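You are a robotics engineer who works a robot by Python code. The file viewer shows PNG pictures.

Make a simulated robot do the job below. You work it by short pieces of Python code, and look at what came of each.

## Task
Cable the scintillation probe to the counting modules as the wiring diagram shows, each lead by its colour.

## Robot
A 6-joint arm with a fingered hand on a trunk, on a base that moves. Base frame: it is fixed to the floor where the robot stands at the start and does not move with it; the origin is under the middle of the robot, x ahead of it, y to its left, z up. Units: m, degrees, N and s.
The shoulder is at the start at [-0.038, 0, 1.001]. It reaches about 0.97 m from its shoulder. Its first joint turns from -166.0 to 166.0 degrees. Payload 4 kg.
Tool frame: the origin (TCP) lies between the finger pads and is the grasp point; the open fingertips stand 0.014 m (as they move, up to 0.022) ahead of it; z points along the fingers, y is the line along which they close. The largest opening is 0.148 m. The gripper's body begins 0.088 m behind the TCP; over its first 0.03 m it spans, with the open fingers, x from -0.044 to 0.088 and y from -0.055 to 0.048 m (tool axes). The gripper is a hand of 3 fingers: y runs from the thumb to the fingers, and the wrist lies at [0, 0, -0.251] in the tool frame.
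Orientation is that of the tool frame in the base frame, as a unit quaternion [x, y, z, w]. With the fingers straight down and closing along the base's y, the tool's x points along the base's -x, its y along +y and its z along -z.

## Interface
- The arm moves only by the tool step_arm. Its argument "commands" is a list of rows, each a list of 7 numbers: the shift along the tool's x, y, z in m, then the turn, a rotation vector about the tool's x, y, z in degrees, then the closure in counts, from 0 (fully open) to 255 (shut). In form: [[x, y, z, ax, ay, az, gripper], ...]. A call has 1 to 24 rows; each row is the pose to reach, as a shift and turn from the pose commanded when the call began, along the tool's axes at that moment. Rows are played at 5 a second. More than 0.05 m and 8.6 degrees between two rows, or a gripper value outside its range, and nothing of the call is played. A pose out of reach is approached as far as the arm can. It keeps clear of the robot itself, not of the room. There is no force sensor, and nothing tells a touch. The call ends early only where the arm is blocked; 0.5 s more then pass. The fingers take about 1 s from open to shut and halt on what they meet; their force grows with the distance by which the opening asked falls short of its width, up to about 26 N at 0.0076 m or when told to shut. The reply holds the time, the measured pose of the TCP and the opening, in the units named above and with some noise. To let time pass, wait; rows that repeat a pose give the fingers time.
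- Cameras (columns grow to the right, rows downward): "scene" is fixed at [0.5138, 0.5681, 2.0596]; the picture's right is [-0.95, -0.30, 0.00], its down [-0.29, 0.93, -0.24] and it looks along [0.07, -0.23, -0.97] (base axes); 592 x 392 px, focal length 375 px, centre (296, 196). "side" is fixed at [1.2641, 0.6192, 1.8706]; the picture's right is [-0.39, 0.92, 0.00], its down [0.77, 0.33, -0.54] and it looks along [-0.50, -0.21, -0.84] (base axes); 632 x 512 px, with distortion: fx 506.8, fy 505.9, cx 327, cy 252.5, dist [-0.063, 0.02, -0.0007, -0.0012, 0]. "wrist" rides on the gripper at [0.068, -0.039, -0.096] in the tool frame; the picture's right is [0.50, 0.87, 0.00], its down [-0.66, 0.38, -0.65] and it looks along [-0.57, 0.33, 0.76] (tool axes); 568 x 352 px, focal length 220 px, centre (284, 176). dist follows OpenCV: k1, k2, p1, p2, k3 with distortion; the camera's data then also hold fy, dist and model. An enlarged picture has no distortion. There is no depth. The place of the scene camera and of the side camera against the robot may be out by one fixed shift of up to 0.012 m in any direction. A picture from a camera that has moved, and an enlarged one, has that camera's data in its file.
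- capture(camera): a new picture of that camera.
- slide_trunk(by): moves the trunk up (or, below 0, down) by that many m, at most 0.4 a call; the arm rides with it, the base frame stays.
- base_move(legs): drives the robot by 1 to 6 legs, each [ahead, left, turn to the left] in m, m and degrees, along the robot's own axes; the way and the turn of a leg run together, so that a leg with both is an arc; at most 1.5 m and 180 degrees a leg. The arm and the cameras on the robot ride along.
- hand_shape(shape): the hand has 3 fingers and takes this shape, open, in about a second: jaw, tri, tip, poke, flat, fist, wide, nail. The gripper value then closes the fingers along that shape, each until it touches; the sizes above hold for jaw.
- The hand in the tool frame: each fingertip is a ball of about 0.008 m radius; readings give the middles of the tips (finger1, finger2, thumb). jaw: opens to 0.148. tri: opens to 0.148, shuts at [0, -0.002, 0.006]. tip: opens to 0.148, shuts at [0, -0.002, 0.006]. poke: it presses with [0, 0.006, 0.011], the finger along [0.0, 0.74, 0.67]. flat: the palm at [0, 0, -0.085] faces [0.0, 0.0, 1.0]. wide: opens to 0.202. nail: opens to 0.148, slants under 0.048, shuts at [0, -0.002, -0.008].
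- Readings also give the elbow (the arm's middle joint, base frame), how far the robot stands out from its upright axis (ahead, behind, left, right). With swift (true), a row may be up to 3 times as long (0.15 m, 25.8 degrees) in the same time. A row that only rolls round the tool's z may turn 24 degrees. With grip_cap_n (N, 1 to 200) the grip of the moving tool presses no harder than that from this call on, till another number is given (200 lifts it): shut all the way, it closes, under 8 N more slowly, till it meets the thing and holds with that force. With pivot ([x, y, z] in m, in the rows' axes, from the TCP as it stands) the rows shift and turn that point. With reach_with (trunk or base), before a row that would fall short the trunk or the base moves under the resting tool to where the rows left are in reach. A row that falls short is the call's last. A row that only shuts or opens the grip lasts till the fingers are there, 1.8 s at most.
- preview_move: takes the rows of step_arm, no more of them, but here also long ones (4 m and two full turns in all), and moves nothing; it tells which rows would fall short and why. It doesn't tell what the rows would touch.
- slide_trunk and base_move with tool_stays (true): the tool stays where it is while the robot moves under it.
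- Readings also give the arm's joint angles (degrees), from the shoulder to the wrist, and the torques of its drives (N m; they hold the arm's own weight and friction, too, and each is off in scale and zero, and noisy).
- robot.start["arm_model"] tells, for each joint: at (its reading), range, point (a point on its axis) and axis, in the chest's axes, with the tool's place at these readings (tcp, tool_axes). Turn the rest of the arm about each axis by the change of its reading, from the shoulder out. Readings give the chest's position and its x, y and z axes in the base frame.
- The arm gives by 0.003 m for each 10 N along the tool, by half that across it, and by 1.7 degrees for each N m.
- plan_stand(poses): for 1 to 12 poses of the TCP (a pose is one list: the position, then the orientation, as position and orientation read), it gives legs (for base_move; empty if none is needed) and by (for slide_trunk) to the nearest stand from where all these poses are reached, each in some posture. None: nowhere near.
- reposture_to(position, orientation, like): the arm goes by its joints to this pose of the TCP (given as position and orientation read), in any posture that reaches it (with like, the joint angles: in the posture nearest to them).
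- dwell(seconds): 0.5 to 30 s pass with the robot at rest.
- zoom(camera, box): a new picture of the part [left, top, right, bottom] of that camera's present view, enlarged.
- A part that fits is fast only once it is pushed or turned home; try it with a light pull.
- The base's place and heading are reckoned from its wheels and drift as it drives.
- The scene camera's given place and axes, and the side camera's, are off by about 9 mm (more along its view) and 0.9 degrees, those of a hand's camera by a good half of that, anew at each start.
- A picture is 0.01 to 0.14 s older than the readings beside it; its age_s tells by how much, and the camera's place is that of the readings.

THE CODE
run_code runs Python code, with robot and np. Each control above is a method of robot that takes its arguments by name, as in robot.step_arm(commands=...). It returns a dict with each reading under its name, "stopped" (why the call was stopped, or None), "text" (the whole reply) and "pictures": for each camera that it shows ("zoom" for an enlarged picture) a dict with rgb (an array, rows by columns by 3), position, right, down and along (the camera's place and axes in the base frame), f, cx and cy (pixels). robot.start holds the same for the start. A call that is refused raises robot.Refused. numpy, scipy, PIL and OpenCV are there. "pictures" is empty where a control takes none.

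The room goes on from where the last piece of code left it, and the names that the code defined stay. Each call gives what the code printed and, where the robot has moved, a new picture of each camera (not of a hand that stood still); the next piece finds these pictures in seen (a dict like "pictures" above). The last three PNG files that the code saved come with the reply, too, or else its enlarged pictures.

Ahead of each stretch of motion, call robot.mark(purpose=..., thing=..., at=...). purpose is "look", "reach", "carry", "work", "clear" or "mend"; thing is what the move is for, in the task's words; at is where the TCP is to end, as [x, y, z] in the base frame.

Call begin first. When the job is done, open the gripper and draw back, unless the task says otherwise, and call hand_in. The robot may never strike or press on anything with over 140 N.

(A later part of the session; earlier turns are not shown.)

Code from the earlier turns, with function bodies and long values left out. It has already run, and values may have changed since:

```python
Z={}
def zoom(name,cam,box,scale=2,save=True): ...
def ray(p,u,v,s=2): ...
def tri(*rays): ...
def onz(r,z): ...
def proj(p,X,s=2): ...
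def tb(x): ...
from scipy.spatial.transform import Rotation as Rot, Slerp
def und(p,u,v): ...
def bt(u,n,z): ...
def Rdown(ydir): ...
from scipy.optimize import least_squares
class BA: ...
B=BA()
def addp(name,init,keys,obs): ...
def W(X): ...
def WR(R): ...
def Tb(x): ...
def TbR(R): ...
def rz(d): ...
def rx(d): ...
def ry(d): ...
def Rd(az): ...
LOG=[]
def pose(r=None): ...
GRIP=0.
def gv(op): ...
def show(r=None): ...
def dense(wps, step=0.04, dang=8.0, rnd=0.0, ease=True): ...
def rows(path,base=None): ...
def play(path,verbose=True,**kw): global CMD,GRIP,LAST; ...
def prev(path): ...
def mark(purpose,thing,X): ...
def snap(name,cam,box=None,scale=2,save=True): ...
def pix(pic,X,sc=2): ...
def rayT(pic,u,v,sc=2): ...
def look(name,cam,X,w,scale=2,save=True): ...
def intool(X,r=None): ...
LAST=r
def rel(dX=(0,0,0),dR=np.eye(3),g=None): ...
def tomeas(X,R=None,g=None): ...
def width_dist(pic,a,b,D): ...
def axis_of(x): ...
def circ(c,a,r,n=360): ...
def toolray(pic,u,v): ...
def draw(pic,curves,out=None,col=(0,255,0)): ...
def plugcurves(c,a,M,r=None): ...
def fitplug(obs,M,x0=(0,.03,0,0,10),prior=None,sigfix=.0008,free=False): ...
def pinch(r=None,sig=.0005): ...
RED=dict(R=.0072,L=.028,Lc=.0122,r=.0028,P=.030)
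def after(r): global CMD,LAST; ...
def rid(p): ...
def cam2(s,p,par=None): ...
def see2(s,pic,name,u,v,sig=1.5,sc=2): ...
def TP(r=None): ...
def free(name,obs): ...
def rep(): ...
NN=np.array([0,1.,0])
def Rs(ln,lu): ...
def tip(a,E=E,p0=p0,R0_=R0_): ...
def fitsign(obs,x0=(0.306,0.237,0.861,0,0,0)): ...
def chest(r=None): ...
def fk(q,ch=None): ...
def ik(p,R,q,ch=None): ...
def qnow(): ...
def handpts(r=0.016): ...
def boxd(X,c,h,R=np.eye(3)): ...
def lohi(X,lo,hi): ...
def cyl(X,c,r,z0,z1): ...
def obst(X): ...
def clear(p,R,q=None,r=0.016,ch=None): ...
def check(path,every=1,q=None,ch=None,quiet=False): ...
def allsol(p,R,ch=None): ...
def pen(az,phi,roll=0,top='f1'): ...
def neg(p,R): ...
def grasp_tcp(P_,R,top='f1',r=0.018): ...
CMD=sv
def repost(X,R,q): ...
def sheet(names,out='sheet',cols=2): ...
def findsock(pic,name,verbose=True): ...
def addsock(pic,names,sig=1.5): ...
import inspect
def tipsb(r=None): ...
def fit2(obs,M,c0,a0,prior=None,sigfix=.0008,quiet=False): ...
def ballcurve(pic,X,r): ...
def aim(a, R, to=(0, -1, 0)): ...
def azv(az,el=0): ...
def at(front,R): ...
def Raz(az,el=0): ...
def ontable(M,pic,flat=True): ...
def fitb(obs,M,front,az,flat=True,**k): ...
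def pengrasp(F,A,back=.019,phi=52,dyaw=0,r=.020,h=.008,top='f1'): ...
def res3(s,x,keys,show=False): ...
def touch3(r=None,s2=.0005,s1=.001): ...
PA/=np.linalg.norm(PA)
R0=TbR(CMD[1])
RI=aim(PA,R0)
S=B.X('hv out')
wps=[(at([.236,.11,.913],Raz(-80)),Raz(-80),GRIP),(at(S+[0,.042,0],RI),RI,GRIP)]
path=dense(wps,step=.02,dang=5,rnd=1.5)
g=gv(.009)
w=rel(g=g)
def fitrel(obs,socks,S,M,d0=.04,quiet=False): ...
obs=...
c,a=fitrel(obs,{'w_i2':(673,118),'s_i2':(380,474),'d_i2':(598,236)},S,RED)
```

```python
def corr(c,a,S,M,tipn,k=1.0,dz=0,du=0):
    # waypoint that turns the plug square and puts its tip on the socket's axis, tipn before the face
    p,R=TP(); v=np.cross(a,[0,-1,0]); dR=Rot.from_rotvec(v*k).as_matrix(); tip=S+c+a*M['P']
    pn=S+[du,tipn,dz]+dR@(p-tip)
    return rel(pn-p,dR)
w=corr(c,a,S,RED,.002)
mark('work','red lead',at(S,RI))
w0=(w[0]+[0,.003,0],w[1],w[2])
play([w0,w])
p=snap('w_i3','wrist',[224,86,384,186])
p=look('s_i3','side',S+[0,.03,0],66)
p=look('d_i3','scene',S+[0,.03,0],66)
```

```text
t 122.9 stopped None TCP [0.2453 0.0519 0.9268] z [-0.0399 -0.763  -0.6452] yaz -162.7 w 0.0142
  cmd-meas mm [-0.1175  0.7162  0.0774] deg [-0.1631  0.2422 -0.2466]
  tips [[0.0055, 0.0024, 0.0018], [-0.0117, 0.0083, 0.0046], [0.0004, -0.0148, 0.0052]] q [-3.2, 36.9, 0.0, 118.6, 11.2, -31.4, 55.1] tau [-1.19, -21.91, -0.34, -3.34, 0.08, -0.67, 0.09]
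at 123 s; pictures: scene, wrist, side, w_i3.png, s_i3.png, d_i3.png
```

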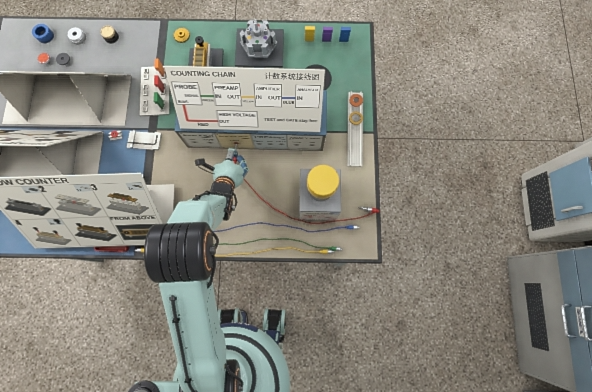

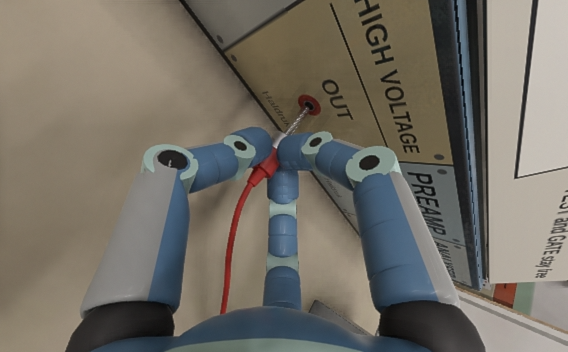

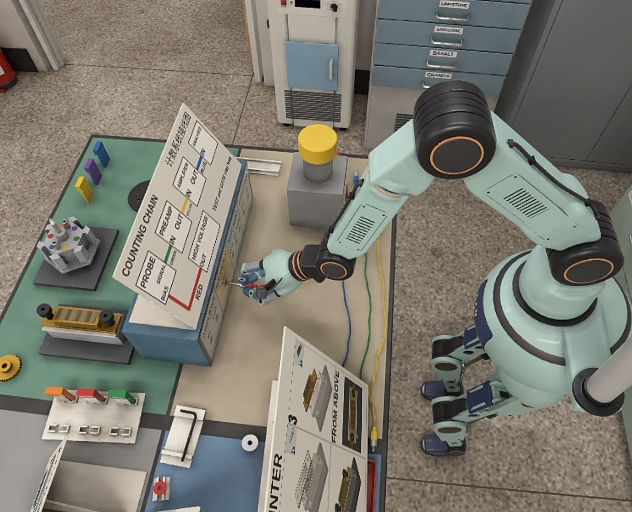

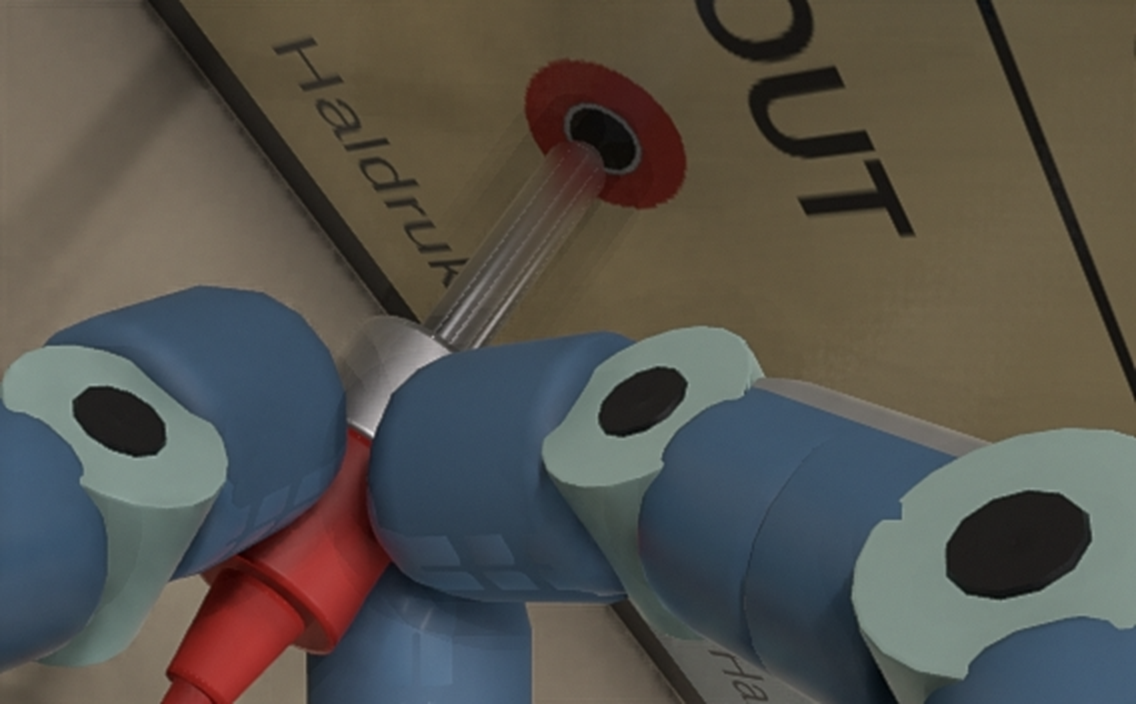

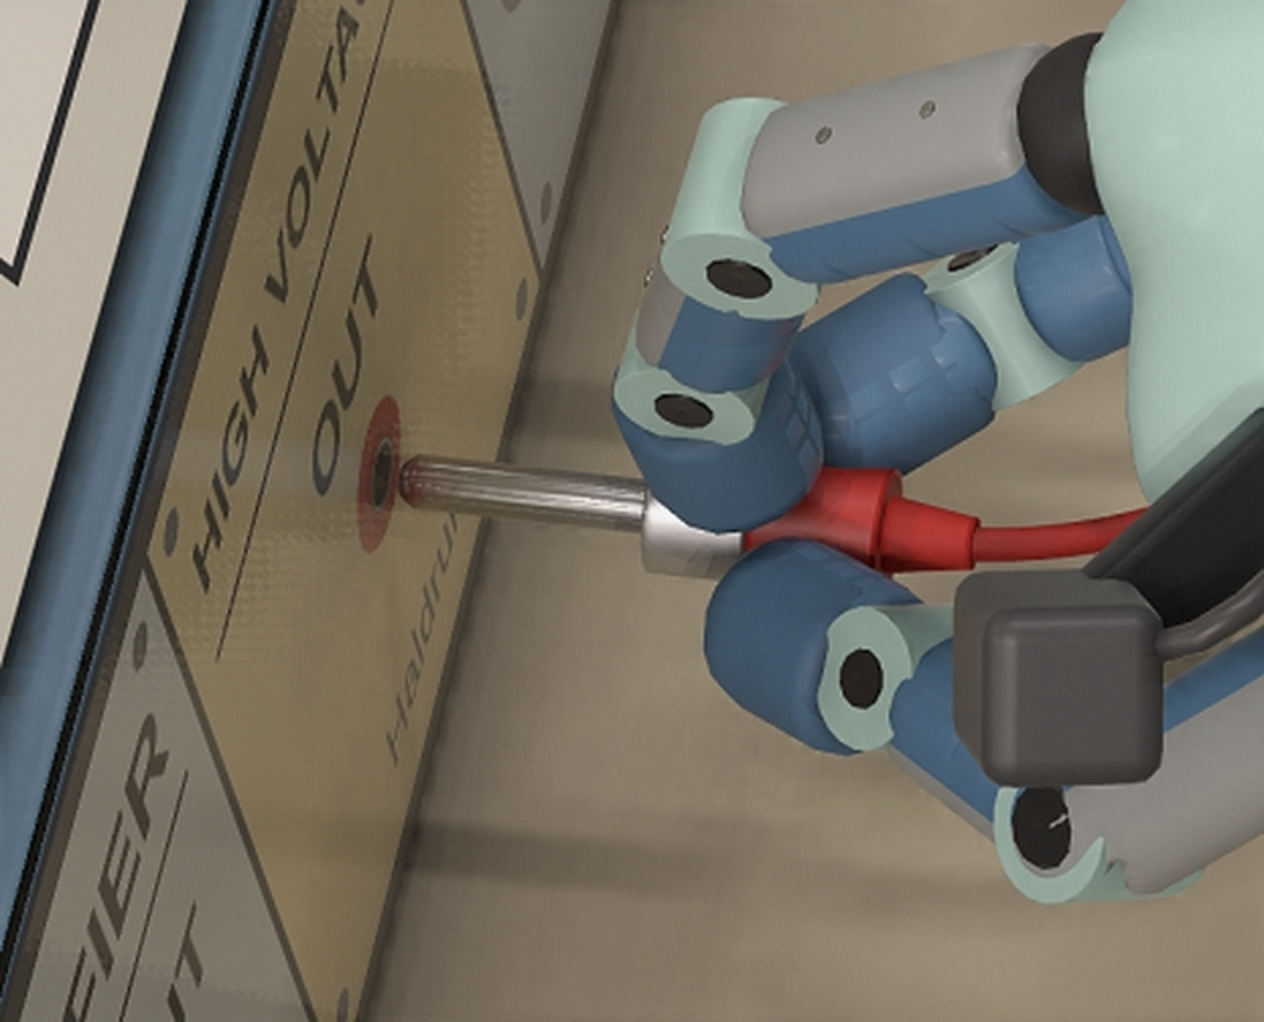

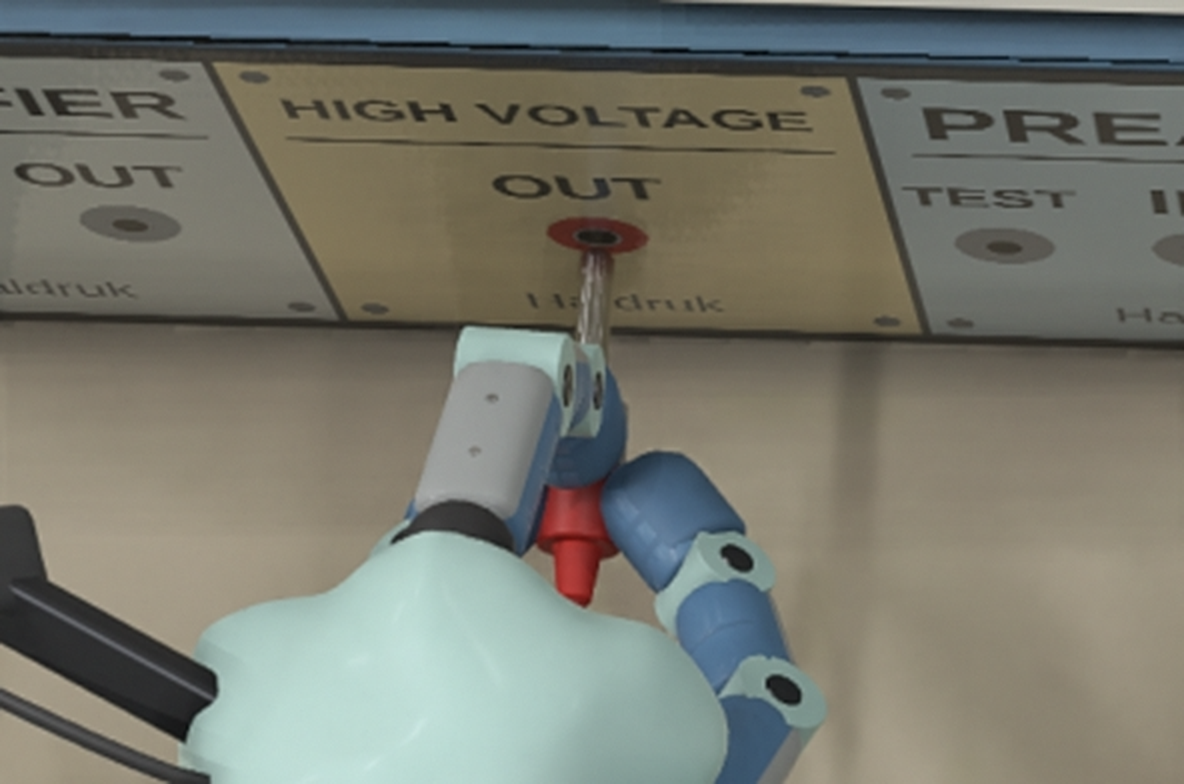

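```python
obs=[('w_i3','tip',580,142),('w_i3','pin',428,315),('w_i3','pin',535,172),('w_i3','pin',488,335),('w_i3','pin',592,195),('w_i3','front',395,316),('w_i3','front',435,336),('w_i3','body',345,355),('w_i3','body',380,578),('w_i3','rear',318,652),('w_i3','rear',297,600),('w_i3','col',360,430),
('s_i3','ball',423,479),('s_i3','pin',500,461),('s_i3','pin',500,513),('s_i3','pin',630,478),('s_i3','pin',630,529),('s_i3','front',642,535),('s_i3','body',690,575),('s_i3','body',860,467),('s_i3','rear',880,520),('s_i3','col',744,540),('s_i3','boot',974,542),
('d_i3','ball',597,262),('d_i3','pin',578,315),('d_i3','pin',610,315),('d_i3','boot',574,597)]
c,a=fitrel(obs,{'w_i3':(602,138),'s_i3':(380,474),'d_i3':(598,236)},S,RED)
```

```text
rel front [ 0.  31.9 -0.9] tip [-0.2  1.9 -0.9] az -90.4 el 0.0 sd [0.1 0.1 0.2 0.2 0.4] offs {'w_i3': array([ 0.5,  1.1, -1.3]), 's_i3': array([ 0.5, -0. , -0.3]), 'd_i3': array([-0.2,  0.1, -0.1])}
 res [ 0.6  1.2  1.1 -0.9  0.2 -1.  -2.5 -1.4  1.7 -0.1 -0.  -0.2  0.8 -0.4 -0.4  1.7 -0.5  0.3  0.4 -1.   0.7 -1.1  2.7  0.7 -1.   1.4 -0.5 -0.6  0.1 -0.1  0.3
  0.  -0.   1.5 -1.7]
 tool [ 1.8  0.1 24.8] [0.583 0.281 0.763]
   f1 along -14.7 dist 18.2 height 18.2;   f2 along -21.0 dist 14.8 height 7.3;   th along -19.9 dist 14.5 height 6.1;
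at 123 s; pictures: none, as the robot has not moved
```

```python
play([rel([.0002,-d,.0008]) for d in (.004,.010,.017,.023,.028)])
p=snap('w1','wrist',[224,86,384,186])
p=look('s1','side',S+[0,.03,0],66)
```

```text
t 124.9 stopped None TCP [0.2463 0.0272 0.9285] z [-0.0406 -0.7627 -0.6454] yaz -162.8 w 0.014
  cmd-meas mm [-0.8908 -2.5688 -0.8226] deg [-0.1793  0.2878 -0.1509]
  tips [[0.0023, 0.0019, -0.0002], [-0.0088, 0.0077, 0.0044], [0.0003, -0.0112, 0.0028]] q [-3.0, 38.5, 0.0, 113.4, 12.2, -27.7, 53.8] tau [-0.55, -22.14, -0.4, -5.01, -0.01, -0.82, 0.11]
at 125 s; pictures: scene, wrist, side, w1.png, s1.png
```

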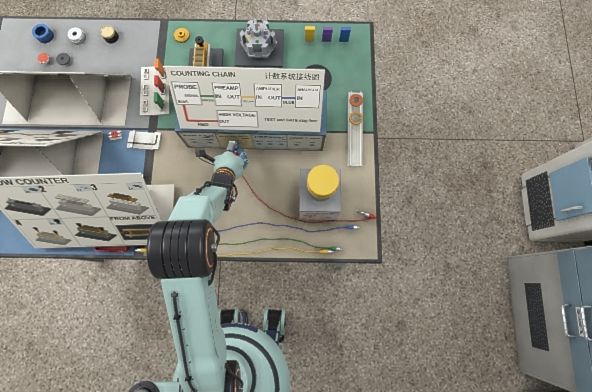

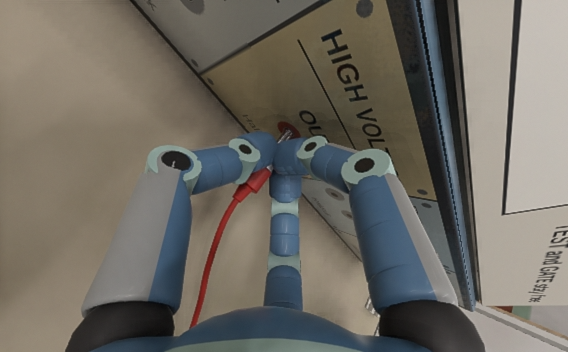

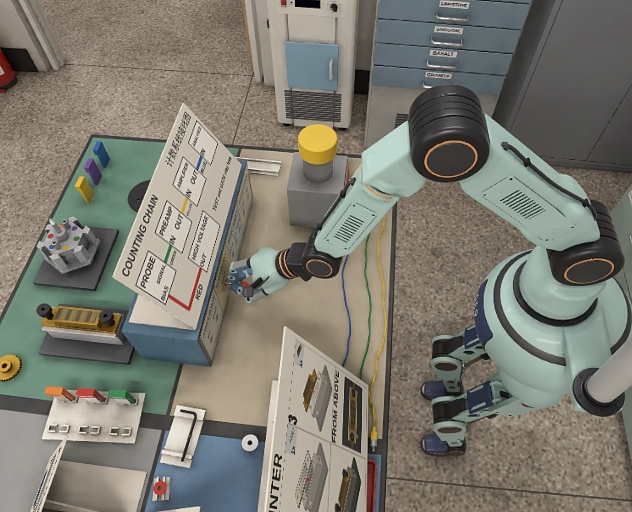

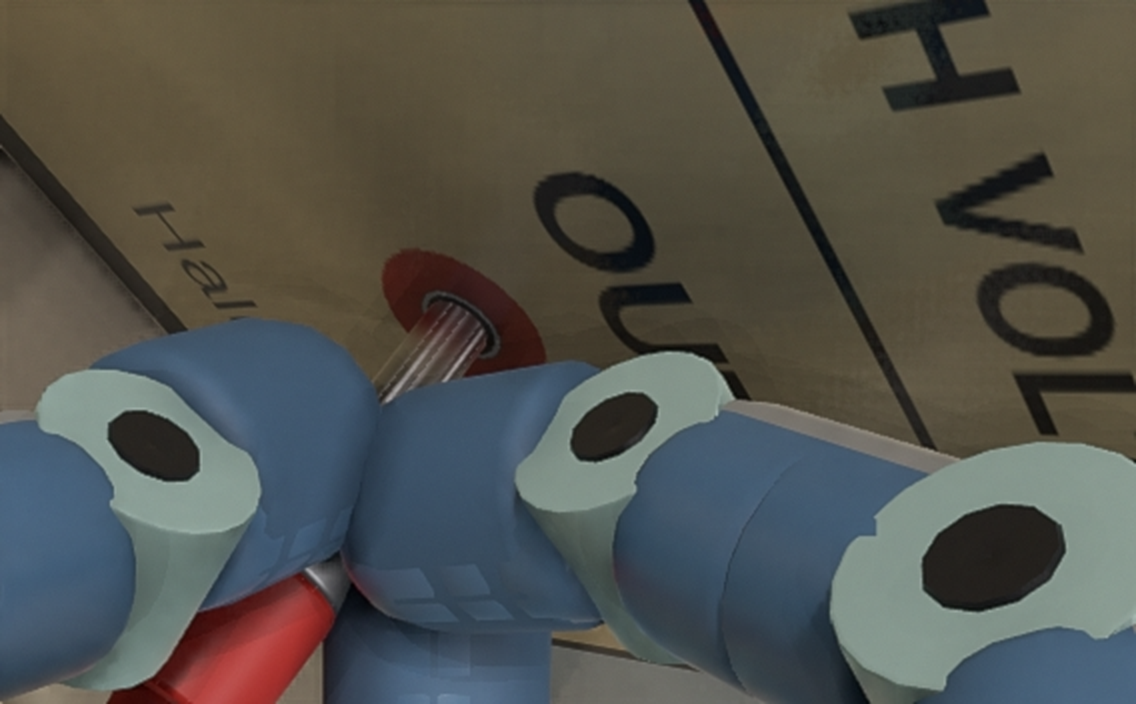

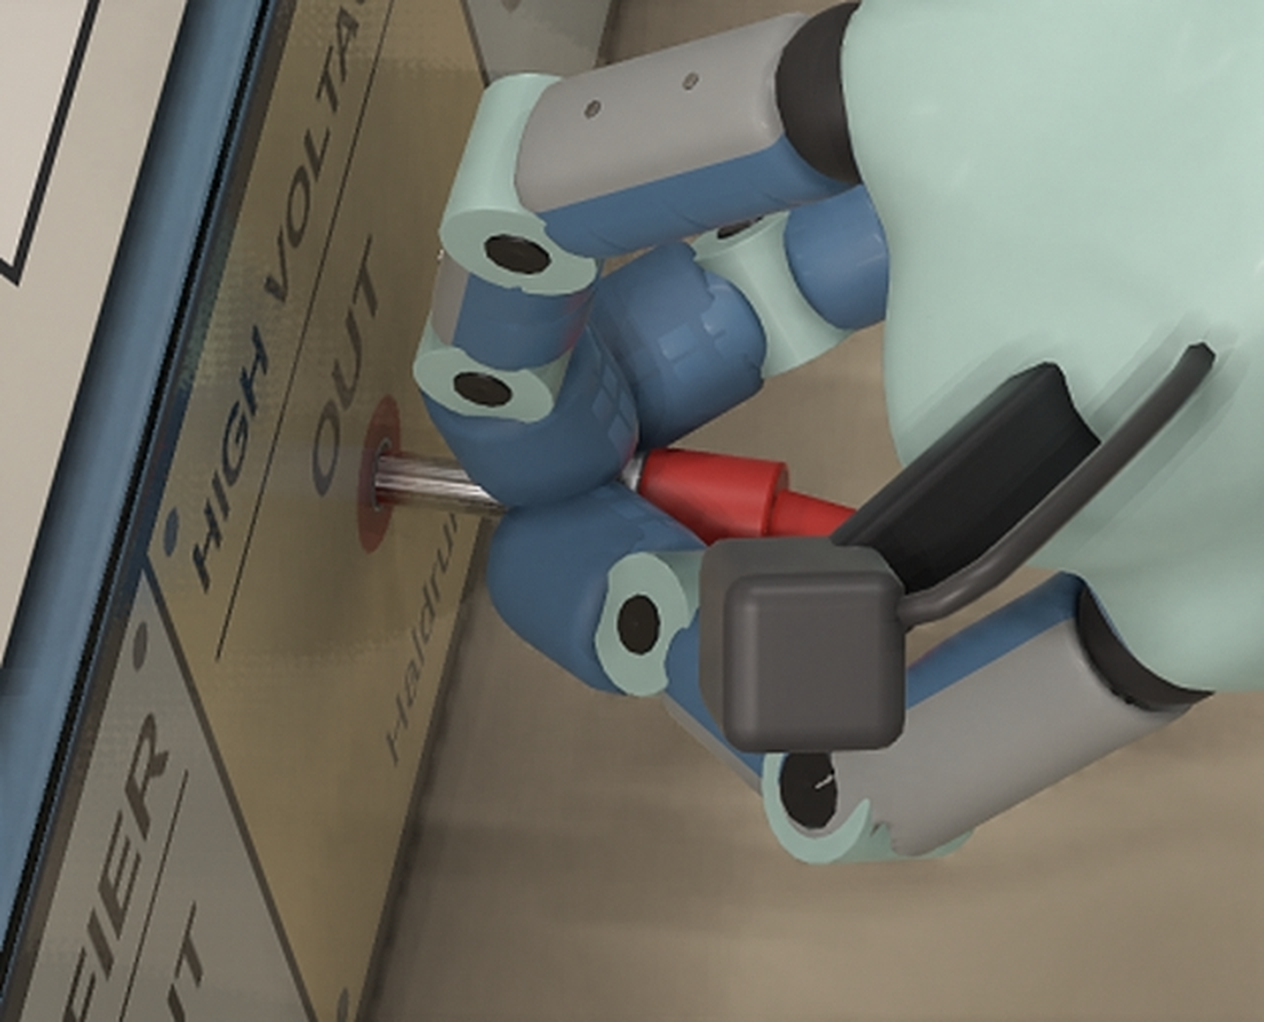

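```python
p=snap('w1','wrist',[204,106,364,206])
p=look('c1','scene',S+[0,.03,0],66)
p=look('c2','scene',np.array([.02,.2,.88]),240)
print([(l['clock'],l['joint torques'],l['position']) for l in LOG[-4:]]); print(LAST['text'])
```

```text
[(121.2, [-0.47, -22.29, -0.25, -3.08, 0.03, -0.73, 0.12], [0.8377, 0.2773, 0.9197]), (122.0, [-0.84, -21.88, -0.37, -3.34, 0.13, -0.63, 0.09], [0.8376, 0.2774, 0.9196]), (122.9, [-1.19, -21.91, -0.34, -3.34, 0.08, -0.67, 0.09], [0.8386, 0.2701, 0.9268]), (124.9, [-0.55, -22.14, -0.4, -5.01, -0.01, -0.82, 0.11], [0.8469, 0.2468, 0.9285])]
clock: 124.9
position: [0.8469, 0.2468, 0.9285]
orientation: [0.835, -0.354, 0.255, 0.335]
grip_width: 0.014
shape: jaw
fingertips: [[0.0023, 0.0019, -0.0002], [-0.0088, 0.0077, 0.0044], [0.0003, -0.0112, 0.0028]]
joint angles: [-3.0, 38.5, 0.0, 113.4, 12.2, -27.7, 53.8]
joint torques: [-0.55, -22.14, -0.4, -5.01, -0.01, -0.82, 0.11]
elbow: [0.7373, 0.5836, 1.3941]
joints allow a turn about the tool's z of: [120.0, -220.0]
trunk travel left (down, up): [-0.3, 0.017]
robot x, y, heading: [0.6422, 0.8411, -71.5]
stands out: [0.647, 0.26, 0.35, 0.26]
chest position: [0.6243, 0.884, 1.1554]
chest axes: [[0.3136, -0.9444, -0.0984], [0.949, 0.3152, -0.0001], [0.0311, -0.0933, 0.9952]]
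at 125 s; pictures: w1.png, c1.png, c2.png
```

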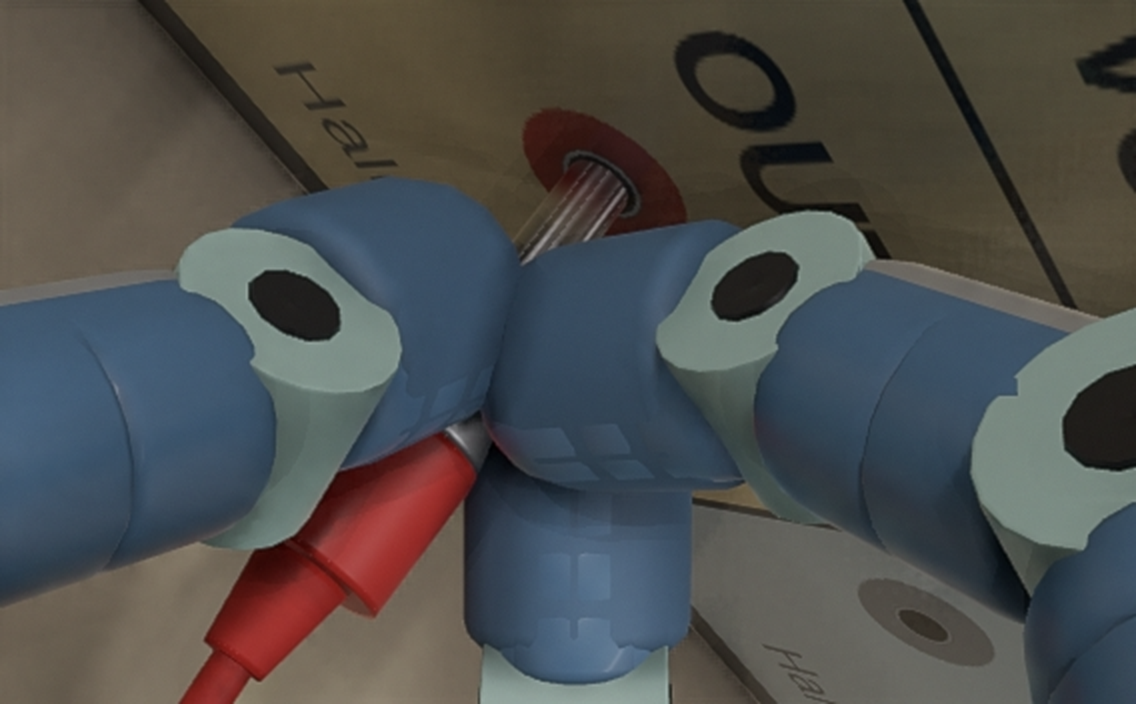

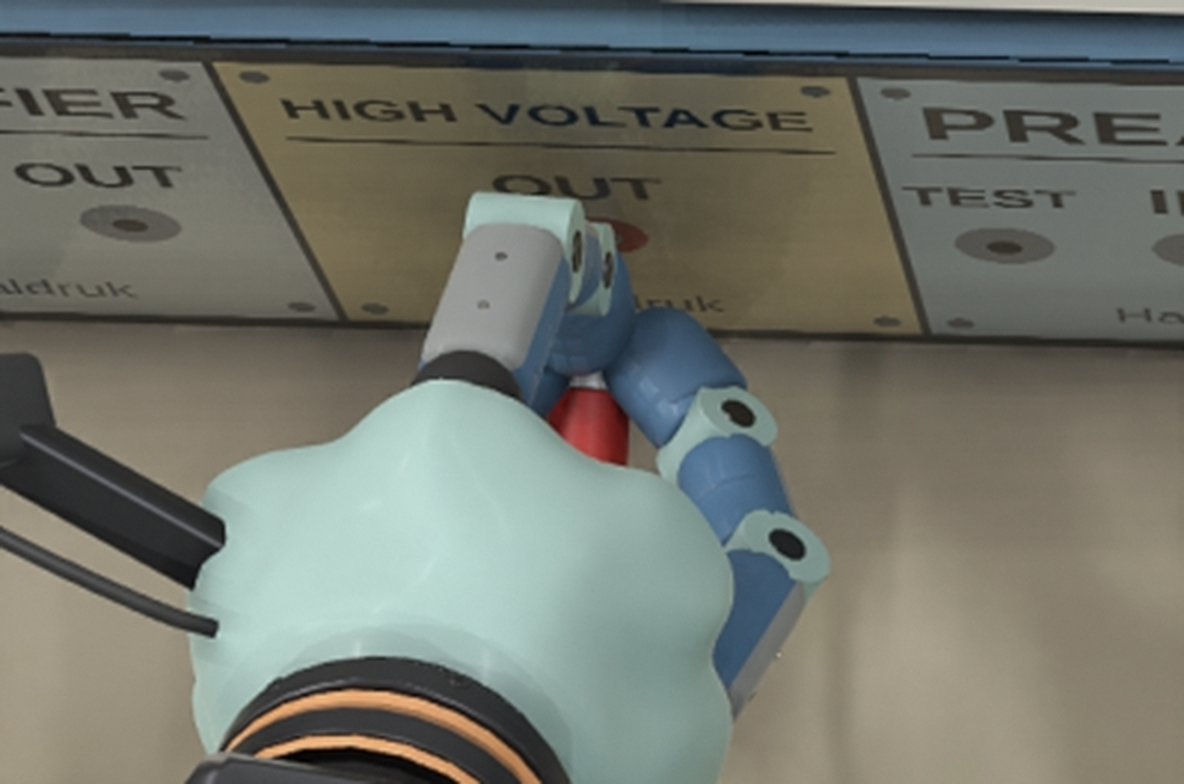

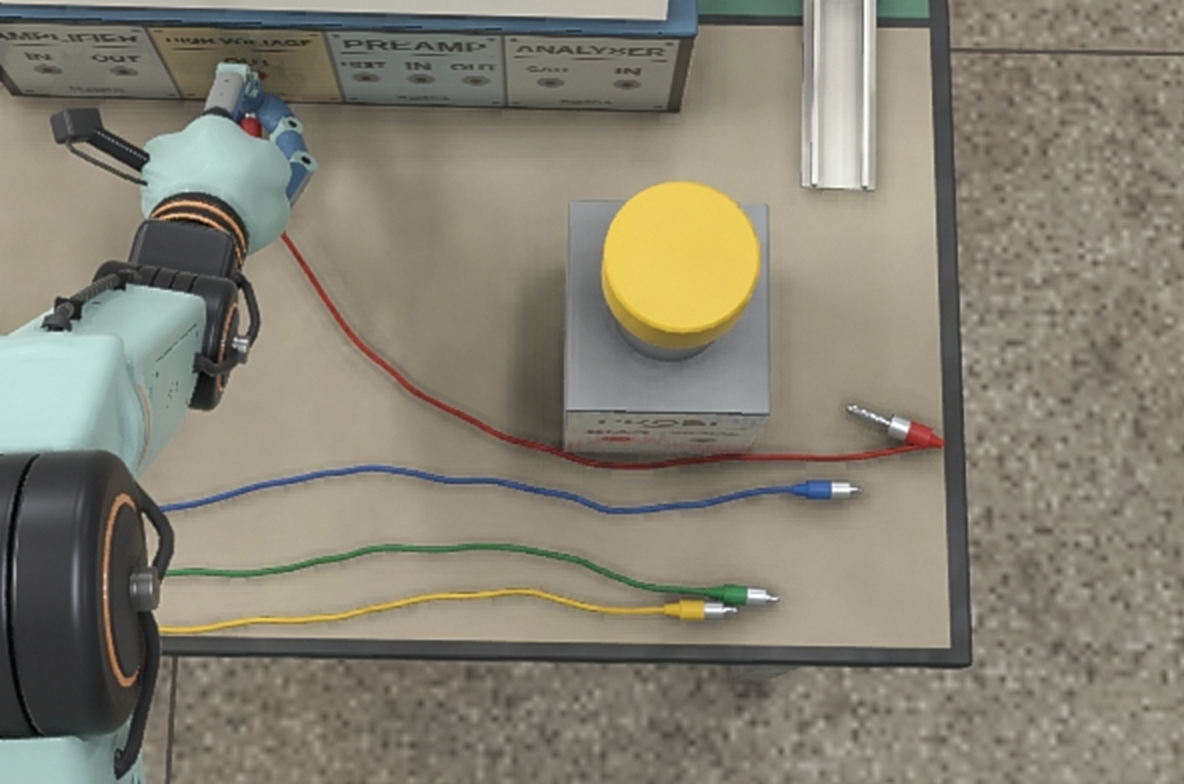

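```python
obs=[('w1','pin',520,240),('w1','pin',560,180),('w1','pin',608,228),('w1','body',430,545),('w1','body',390,597),('w1','body',295,522),('w1','rear',368,616),('w1','rear',330,562),('w1','col',462,445),('w1','boot',232,662),
('s1','pin',400,456),('s1','pin',400,503),('s1','pin',460,459),('s1','pin',480,507),('s1','body',700,452),('s1','body',770,462),('s1','rear',770,500),('s1','col',640,480),
('c1','body',629,440),('c1','col',590,387)]
c,a=fitrel(obs,{'w1':(602,184),'s1':(380,474),'c1':(598,236)},S,RED,d0=.02)
print('at face',(c-a*c[1]/a[1])*1000)
```

```text
rel front [-1.1 18.8 -3. ] tip [ -2.7 -11.1  -4.4] az -93.0 el -2.7 sd [0.4 0.4 0.7 1.1 1.9] offs {'w1': array([ 0.3,  1.3, -1. ]), 's1': array([ 0.5, -0. , -0.3]), 'c1': array([-0.2,  0.1, -0.1])}
 res [ -0.2   2.3   2.3   1.    0.2 -20.2  -2.    0.7   0.6  -0.9   0.7   0.2  -1.9   0.8   0.2  -2.   -0.5  -1.1   0.5  -0.9   0.3   0.1]
 tool [-8.5 -2.7 18.5] [0.529 0.301 0.793]
   f1 along -7.7 dist 20.7 height 20.7;   f2 along -8.2 dist 15.5 height 12.5;   th along -10.4 dist 17.0 height 12.3;
at face [-2.0947  0.     -3.895 ]
at 125 s; pictures: none, as the robot has not moved
```

```python
src=inspect.getsource(fitrel).replace("def fitrel(obs,socks,S,M,d0=.04,quiet=False):","def fitrel(obs,socks,S,M,d0=.04,quiet=False,inhole=0):").replace("        return np.array(out)\n","        if inhole: out+=list((c-a*c[1]/a[1])[[0,2]]/inhole)\n        return np.array(out)\n")
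exec(src); FITREL=src
obs=[o for o in obs if o[2]!=295]
c,a=fitrel(obs,{'w1':(602,184),'s1':(380,474),'c1':(598,236)},S,RED,d0=.02,inhole=.0003)
print('at face',(c-a*c[1]/a[1])*1000)
for k in('w1','s1'): draw(k,[circ(S+c+a*s,a,rr,48) for s,rr in [(0,.0072),(-.0122,.0072),(-.028,.0072),(c[1],.0028)]]+[circ(S,NN,.0037,30)]+[ballcurve(k,t,.008) for t in tipsb()])
```

```text
rel front [-0.  18.2 -1.1] tip [  0.  -11.7   0.5] az -89.9 el 2.9 sd [0.2 0.2 0.2 0.5 0.8] offs {'w1': array([ 0.3,  1.3, -1. ]), 's1': array([ 0.5, -0. , -0.3]), 'c1': array([-0.2,  0.1, -0.1])}
 res [-0.1  2.4  1.2  1.1  0.7 -2.1  2.8 -0.4 -0.3  0.3  0.  -1.6  0.5  0.4 -2.2 -0.4 -0.9  2.  -1.1  0.7 -0.4  0.  -0.4]
 tool [-6.4 -2.8 17.7] [0.62  0.291 0.729]
   f1 along -6.3 dist 19.4 height 19.4;   f2 along -8.1 dist 15.0 height 11.3;   th along -9.1 dist 15.9 height 11.3;
at face [ 0.0138  0.     -0.1227]
at 125 s; pictures: w1_o.png, s1_o.png
```

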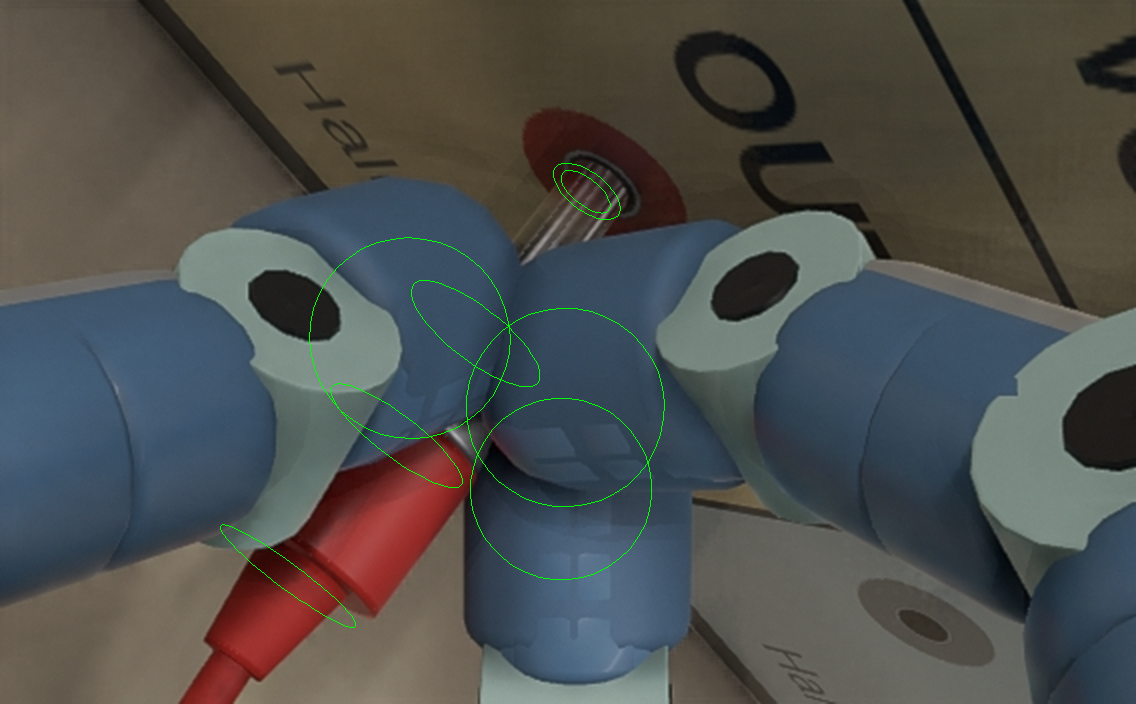

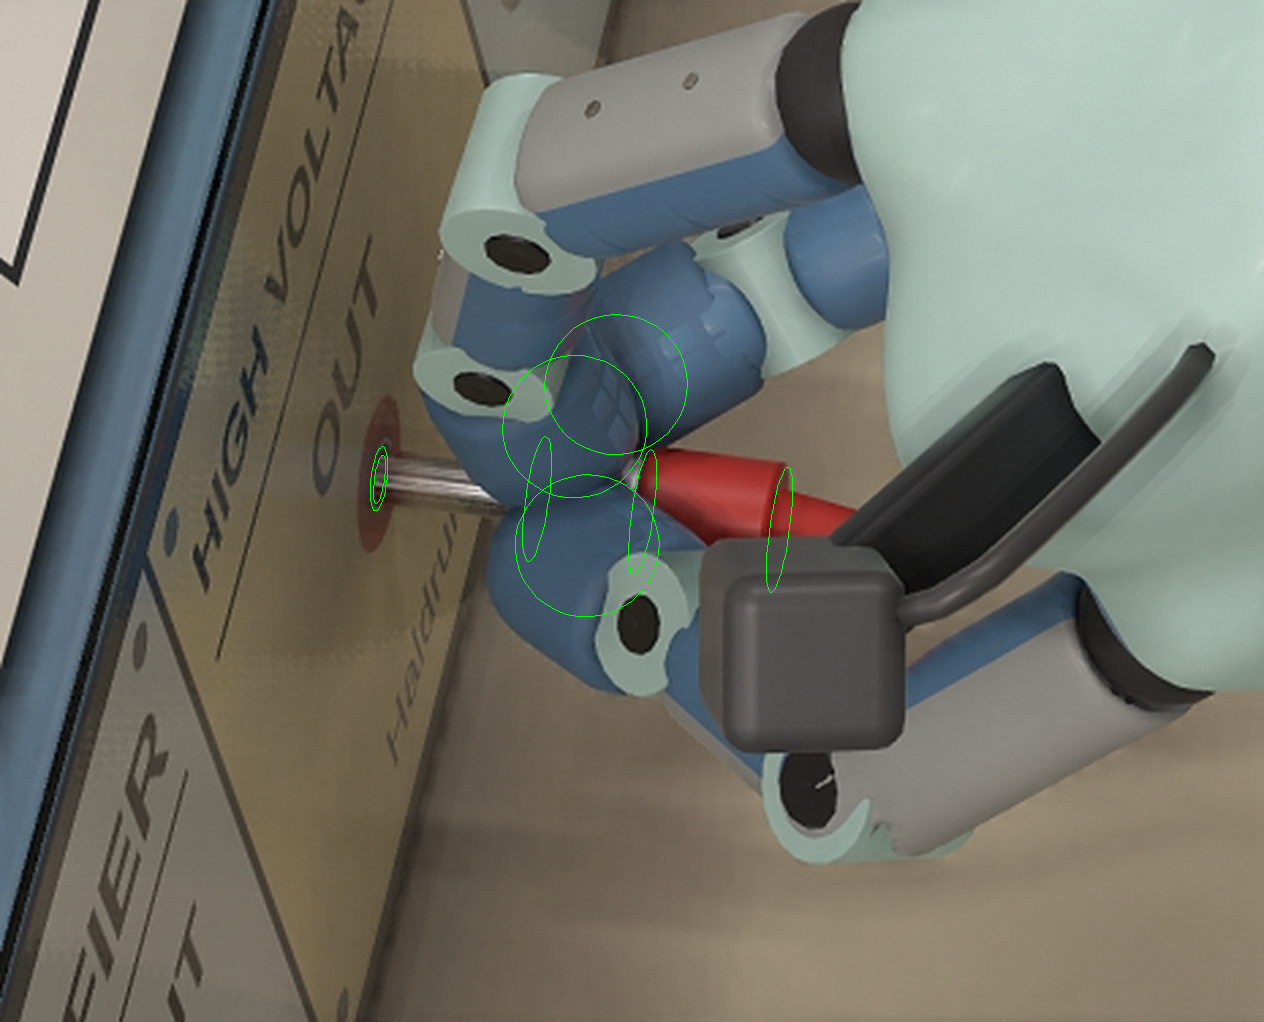

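```python
dtop=np.array([.866,.5,0])
def cage(Pt,phi=70,az=-90,roll=0,c=-.0006):
    R=pen(az,phi,roll); return Pt-R@(dtop*c+[0,0,.006]),R
Gc,Rc=cage(S+[0,.0182+.020,-.002])
go=gv(.028)
w0=rel(g=go); w1=tomeas(Gc,Rc,go)
path=[w0,w0]+dense([w1],step=.008,dang=7)
path=[(p_,R_,go) for p_,R_,g_ in path]
check(path,1)
mark('mend','red lead',Gc)
play(path)
print(tipsb()-S)
p=snap('w1','wrist',[204,106,364,206])
p=look('s1','side',S+[0,.03,0],66)
p=look('c1','scene',S+[0,.03,0],66)
```

```text
0 [0.245 0.025 0.928] [ -3.  39. 113.  13. -28.  53.] dq 1 
1 [0.245 0.025 0.928] [ -3.  39. 113.  13. -28.  53.] dq 0 
2 [0.245 0.027 0.925] [ -3.  40. 115.  10. -34.  55.] dq 6 
3 [0.245 0.033 0.92 ] [ -3.  43. 118.   7. -47.  58.] dq 13 
4 [0.244 0.039 0.915] [ -2.  47. 120.   4. -60.  59.] dq 13 
5 [0.244 0.041 0.913] [ -2.  49. 120.   3. -65.  59.] dq 6 
rows 6 max dq 13 {'table': (28, 'f150', 5), 'bin': (-3, 'f30', 0), 'diag': (18, 'f30', 0), 'probe': (157, 'wrist', 5), 'sign': (122, 'wrist', 0)}
t 127.2 stopped None TCP [0.2425 0.0396 0.9109] z [-0.001  -0.9385 -0.3453] yaz -168.9 w 0.0278
  cmd-meas mm [1.6506 1.4759 1.7628] deg [-0.3979  0.4136 -0.0997]
  tips [[0.0205, 0.0112, 0.006], [-0.0193, 0.0111, 0.0059], [0.0003, -0.0213, 0.0063]] q [-1.7, 48.9, 0.0, 120.3, 3.0, -64.8, 59.7] tau [-0.41, -22.42, -0.22, -2.46, 0.04, -0.73, 0.1]
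[[-0.0021  0.0259  0.0179]
 [-0.0218  0.038  -0.0146]
 [ 0.0161  0.0372 -0.0138]]
at 127 s; pictures: scene, wrist, side, w1.png, s1.png, c1.png
```

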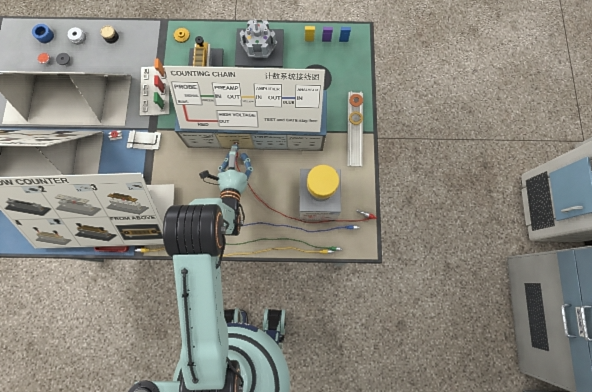

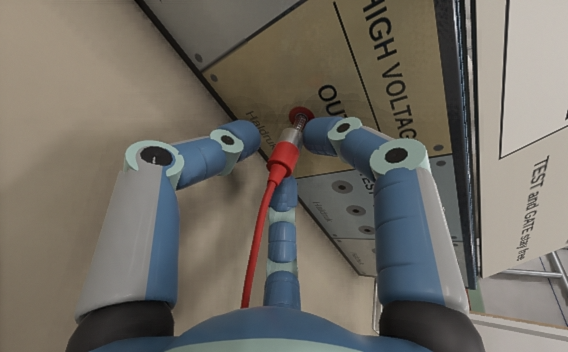

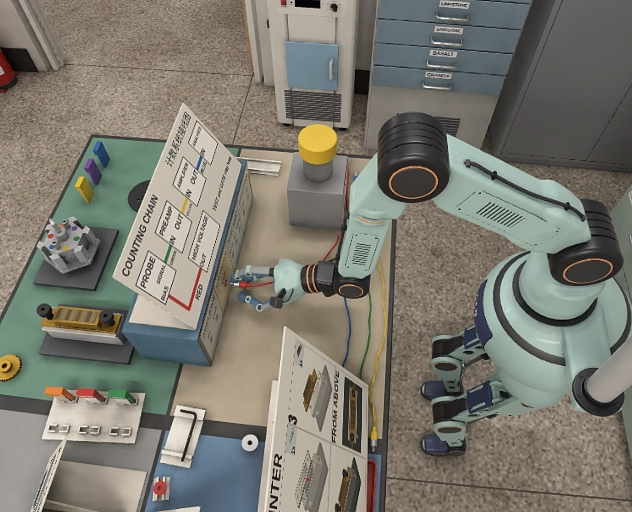

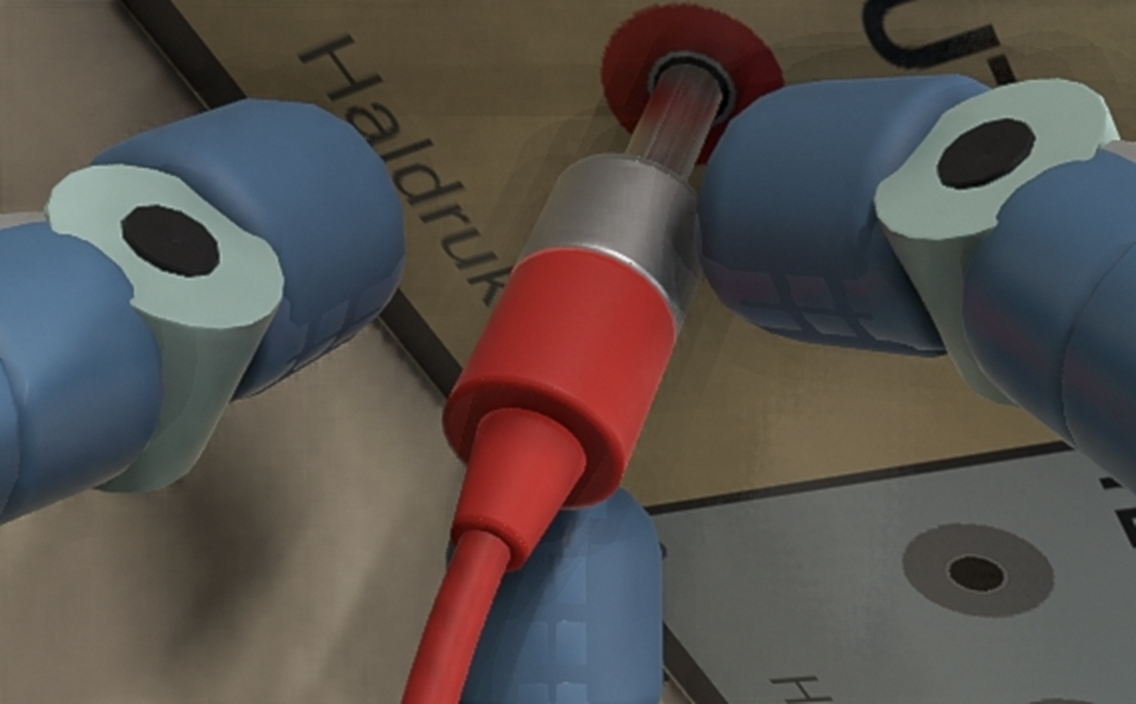

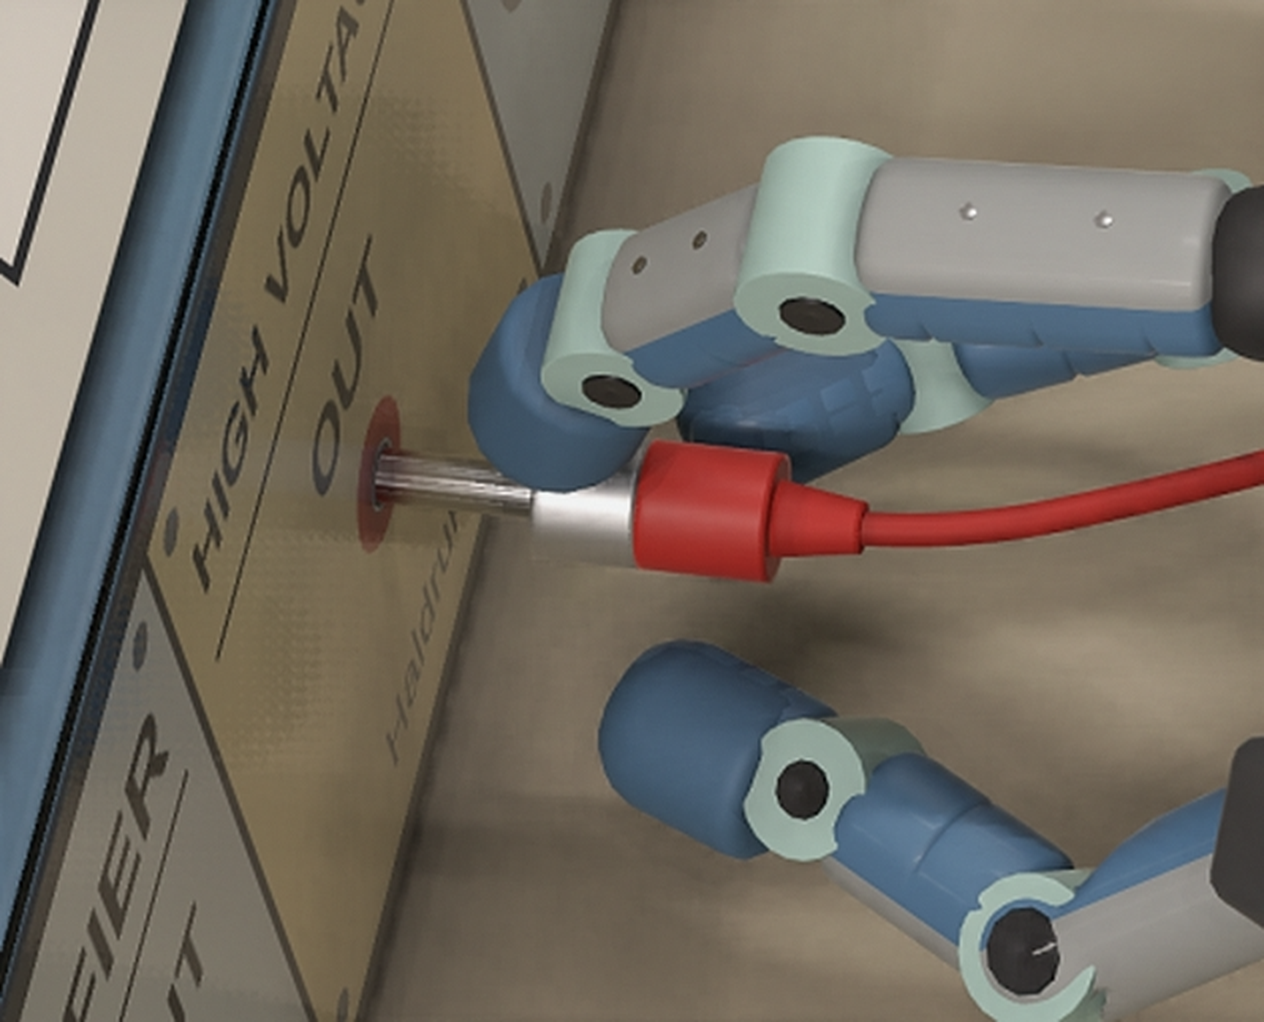

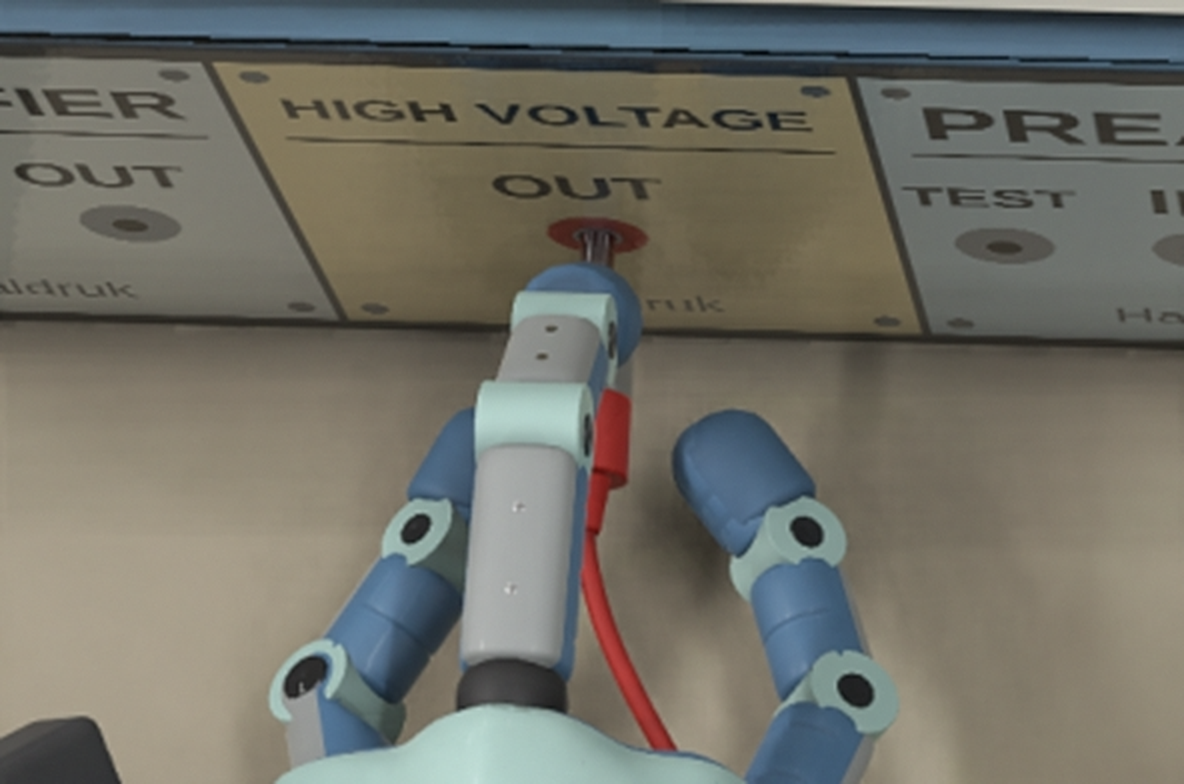

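```python
obs=[('w1','pin',632,138),('w1','pin',700,155),('w1','front',620,154),('w1','front',680,177),('w1','body',530,238),('w1','body',470,355),('w1','body',690,305),('w1','body',645,430),('w1','rear',505,378),('w1','rear',590,405),('w1','rear',580,506),('w1','col',590,252),('w1','boot',487,548),
('s1','pin',400,451),('s1','pin',400,504),('s1','pin',480,459),('s1','pin',520,512),('s1','body',700,446),('s1','body',700,574),('s1','body',600,565),('s1','rear',766,515),('s1','col',634,515),('s1','front',533,520),('s1','boot',864,527),
('c1','body',629,440),('c1','pin',582,252),('c1','pin',614,252)]
socks={'w1':(692,88),'s1':(380,474),'c1':(598,236)}
c,a=fitrel(obs,socks,S,RED,d0=.02,inhole=.0005)
print('at face',(c-a*c[1]/a[1])*1000)
```

```text
rel front [-0.2 19.1 -0.6] tip [ -0.4 -10.9  -0.5] az -90.4 el 0.3 sd [0.1 0.2 0.2 0.3 0.5] offs {'w1': array([ 1. ,  0.2, -1.2]), 's1': array([ 0.5, -0. , -0.3]), 'c1': array([-0.2,  0.1, -0.1])}
 res [ 1.5  2.7 -0.8 -1.   1.3  2.1  1.5  2.6  0.7  2.   0.2 -2.5  0.  -0.4  1.1  0.3  1.4  0.6 -1.  -0.1  0.5  1.4  3.6  0.6 -1.9 -0.3  1.4 -0.9  1.4  0.8 -0.4
 -0.6 -1.1]
 tool [ 8.4  2.1 18.8] [0.301 0.178 0.937]
   f1 along -6.7 dist 18.7 height 18.5;   f2 along -18.8 dist 25.7 height -13.8;   th along -18.3 dist 20.8 height -13.1;
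at face [-0.291   0.     -0.5529]
at 127 s; pictures: none, as the robot has not moved
```

```python
d0=np.array([.0018,.003,.005]); g=gv(.006)
mark('work','red lead',Gc+[0,-.019,0])
path=[rel(d0),rel(d0,g=gv(.019))]+[rel(d0,g=g)]*4+[rel(d0+[0,-d,0],g=g) for d in (.003,.007,.011,.014)]
play(path,grip_cap_n=18)
print(tipsb()-S)
p=snap('w1','wrist',[204,106,364,206])
p=look('s1','side',S+[0,.03,0],66)
```

```text
t 130.0 stopped None TCP [0.2454 0.034  0.9181] z [-0.0011 -0.9402 -0.3406] yaz -169.0 w 0.0186
  cmd-meas mm [ 0.5929 -3.9166 -0.4372] deg [-0.1077  0.3315 -0.1226]
  tips [[0.0105, 0.0063, 0.0032], [-0.0117, 0.0076, 0.0044], [0.0009, -0.0129, 0.004]] q [-2.0, 48.4, 0.0, 119.3, 3.3, -63.4, 59.5] tau [-0.8, -23.18, -0.29, -4.31, 0.04, -0.63, 0.09]
[[ 0.0001  0.0268  0.0157]
 [-0.0121  0.032  -0.0022]
 [ 0.0119  0.0321 -0.0014]]
at 130 s; pictures: scene, wrist, side, w1.png, s1.png
```

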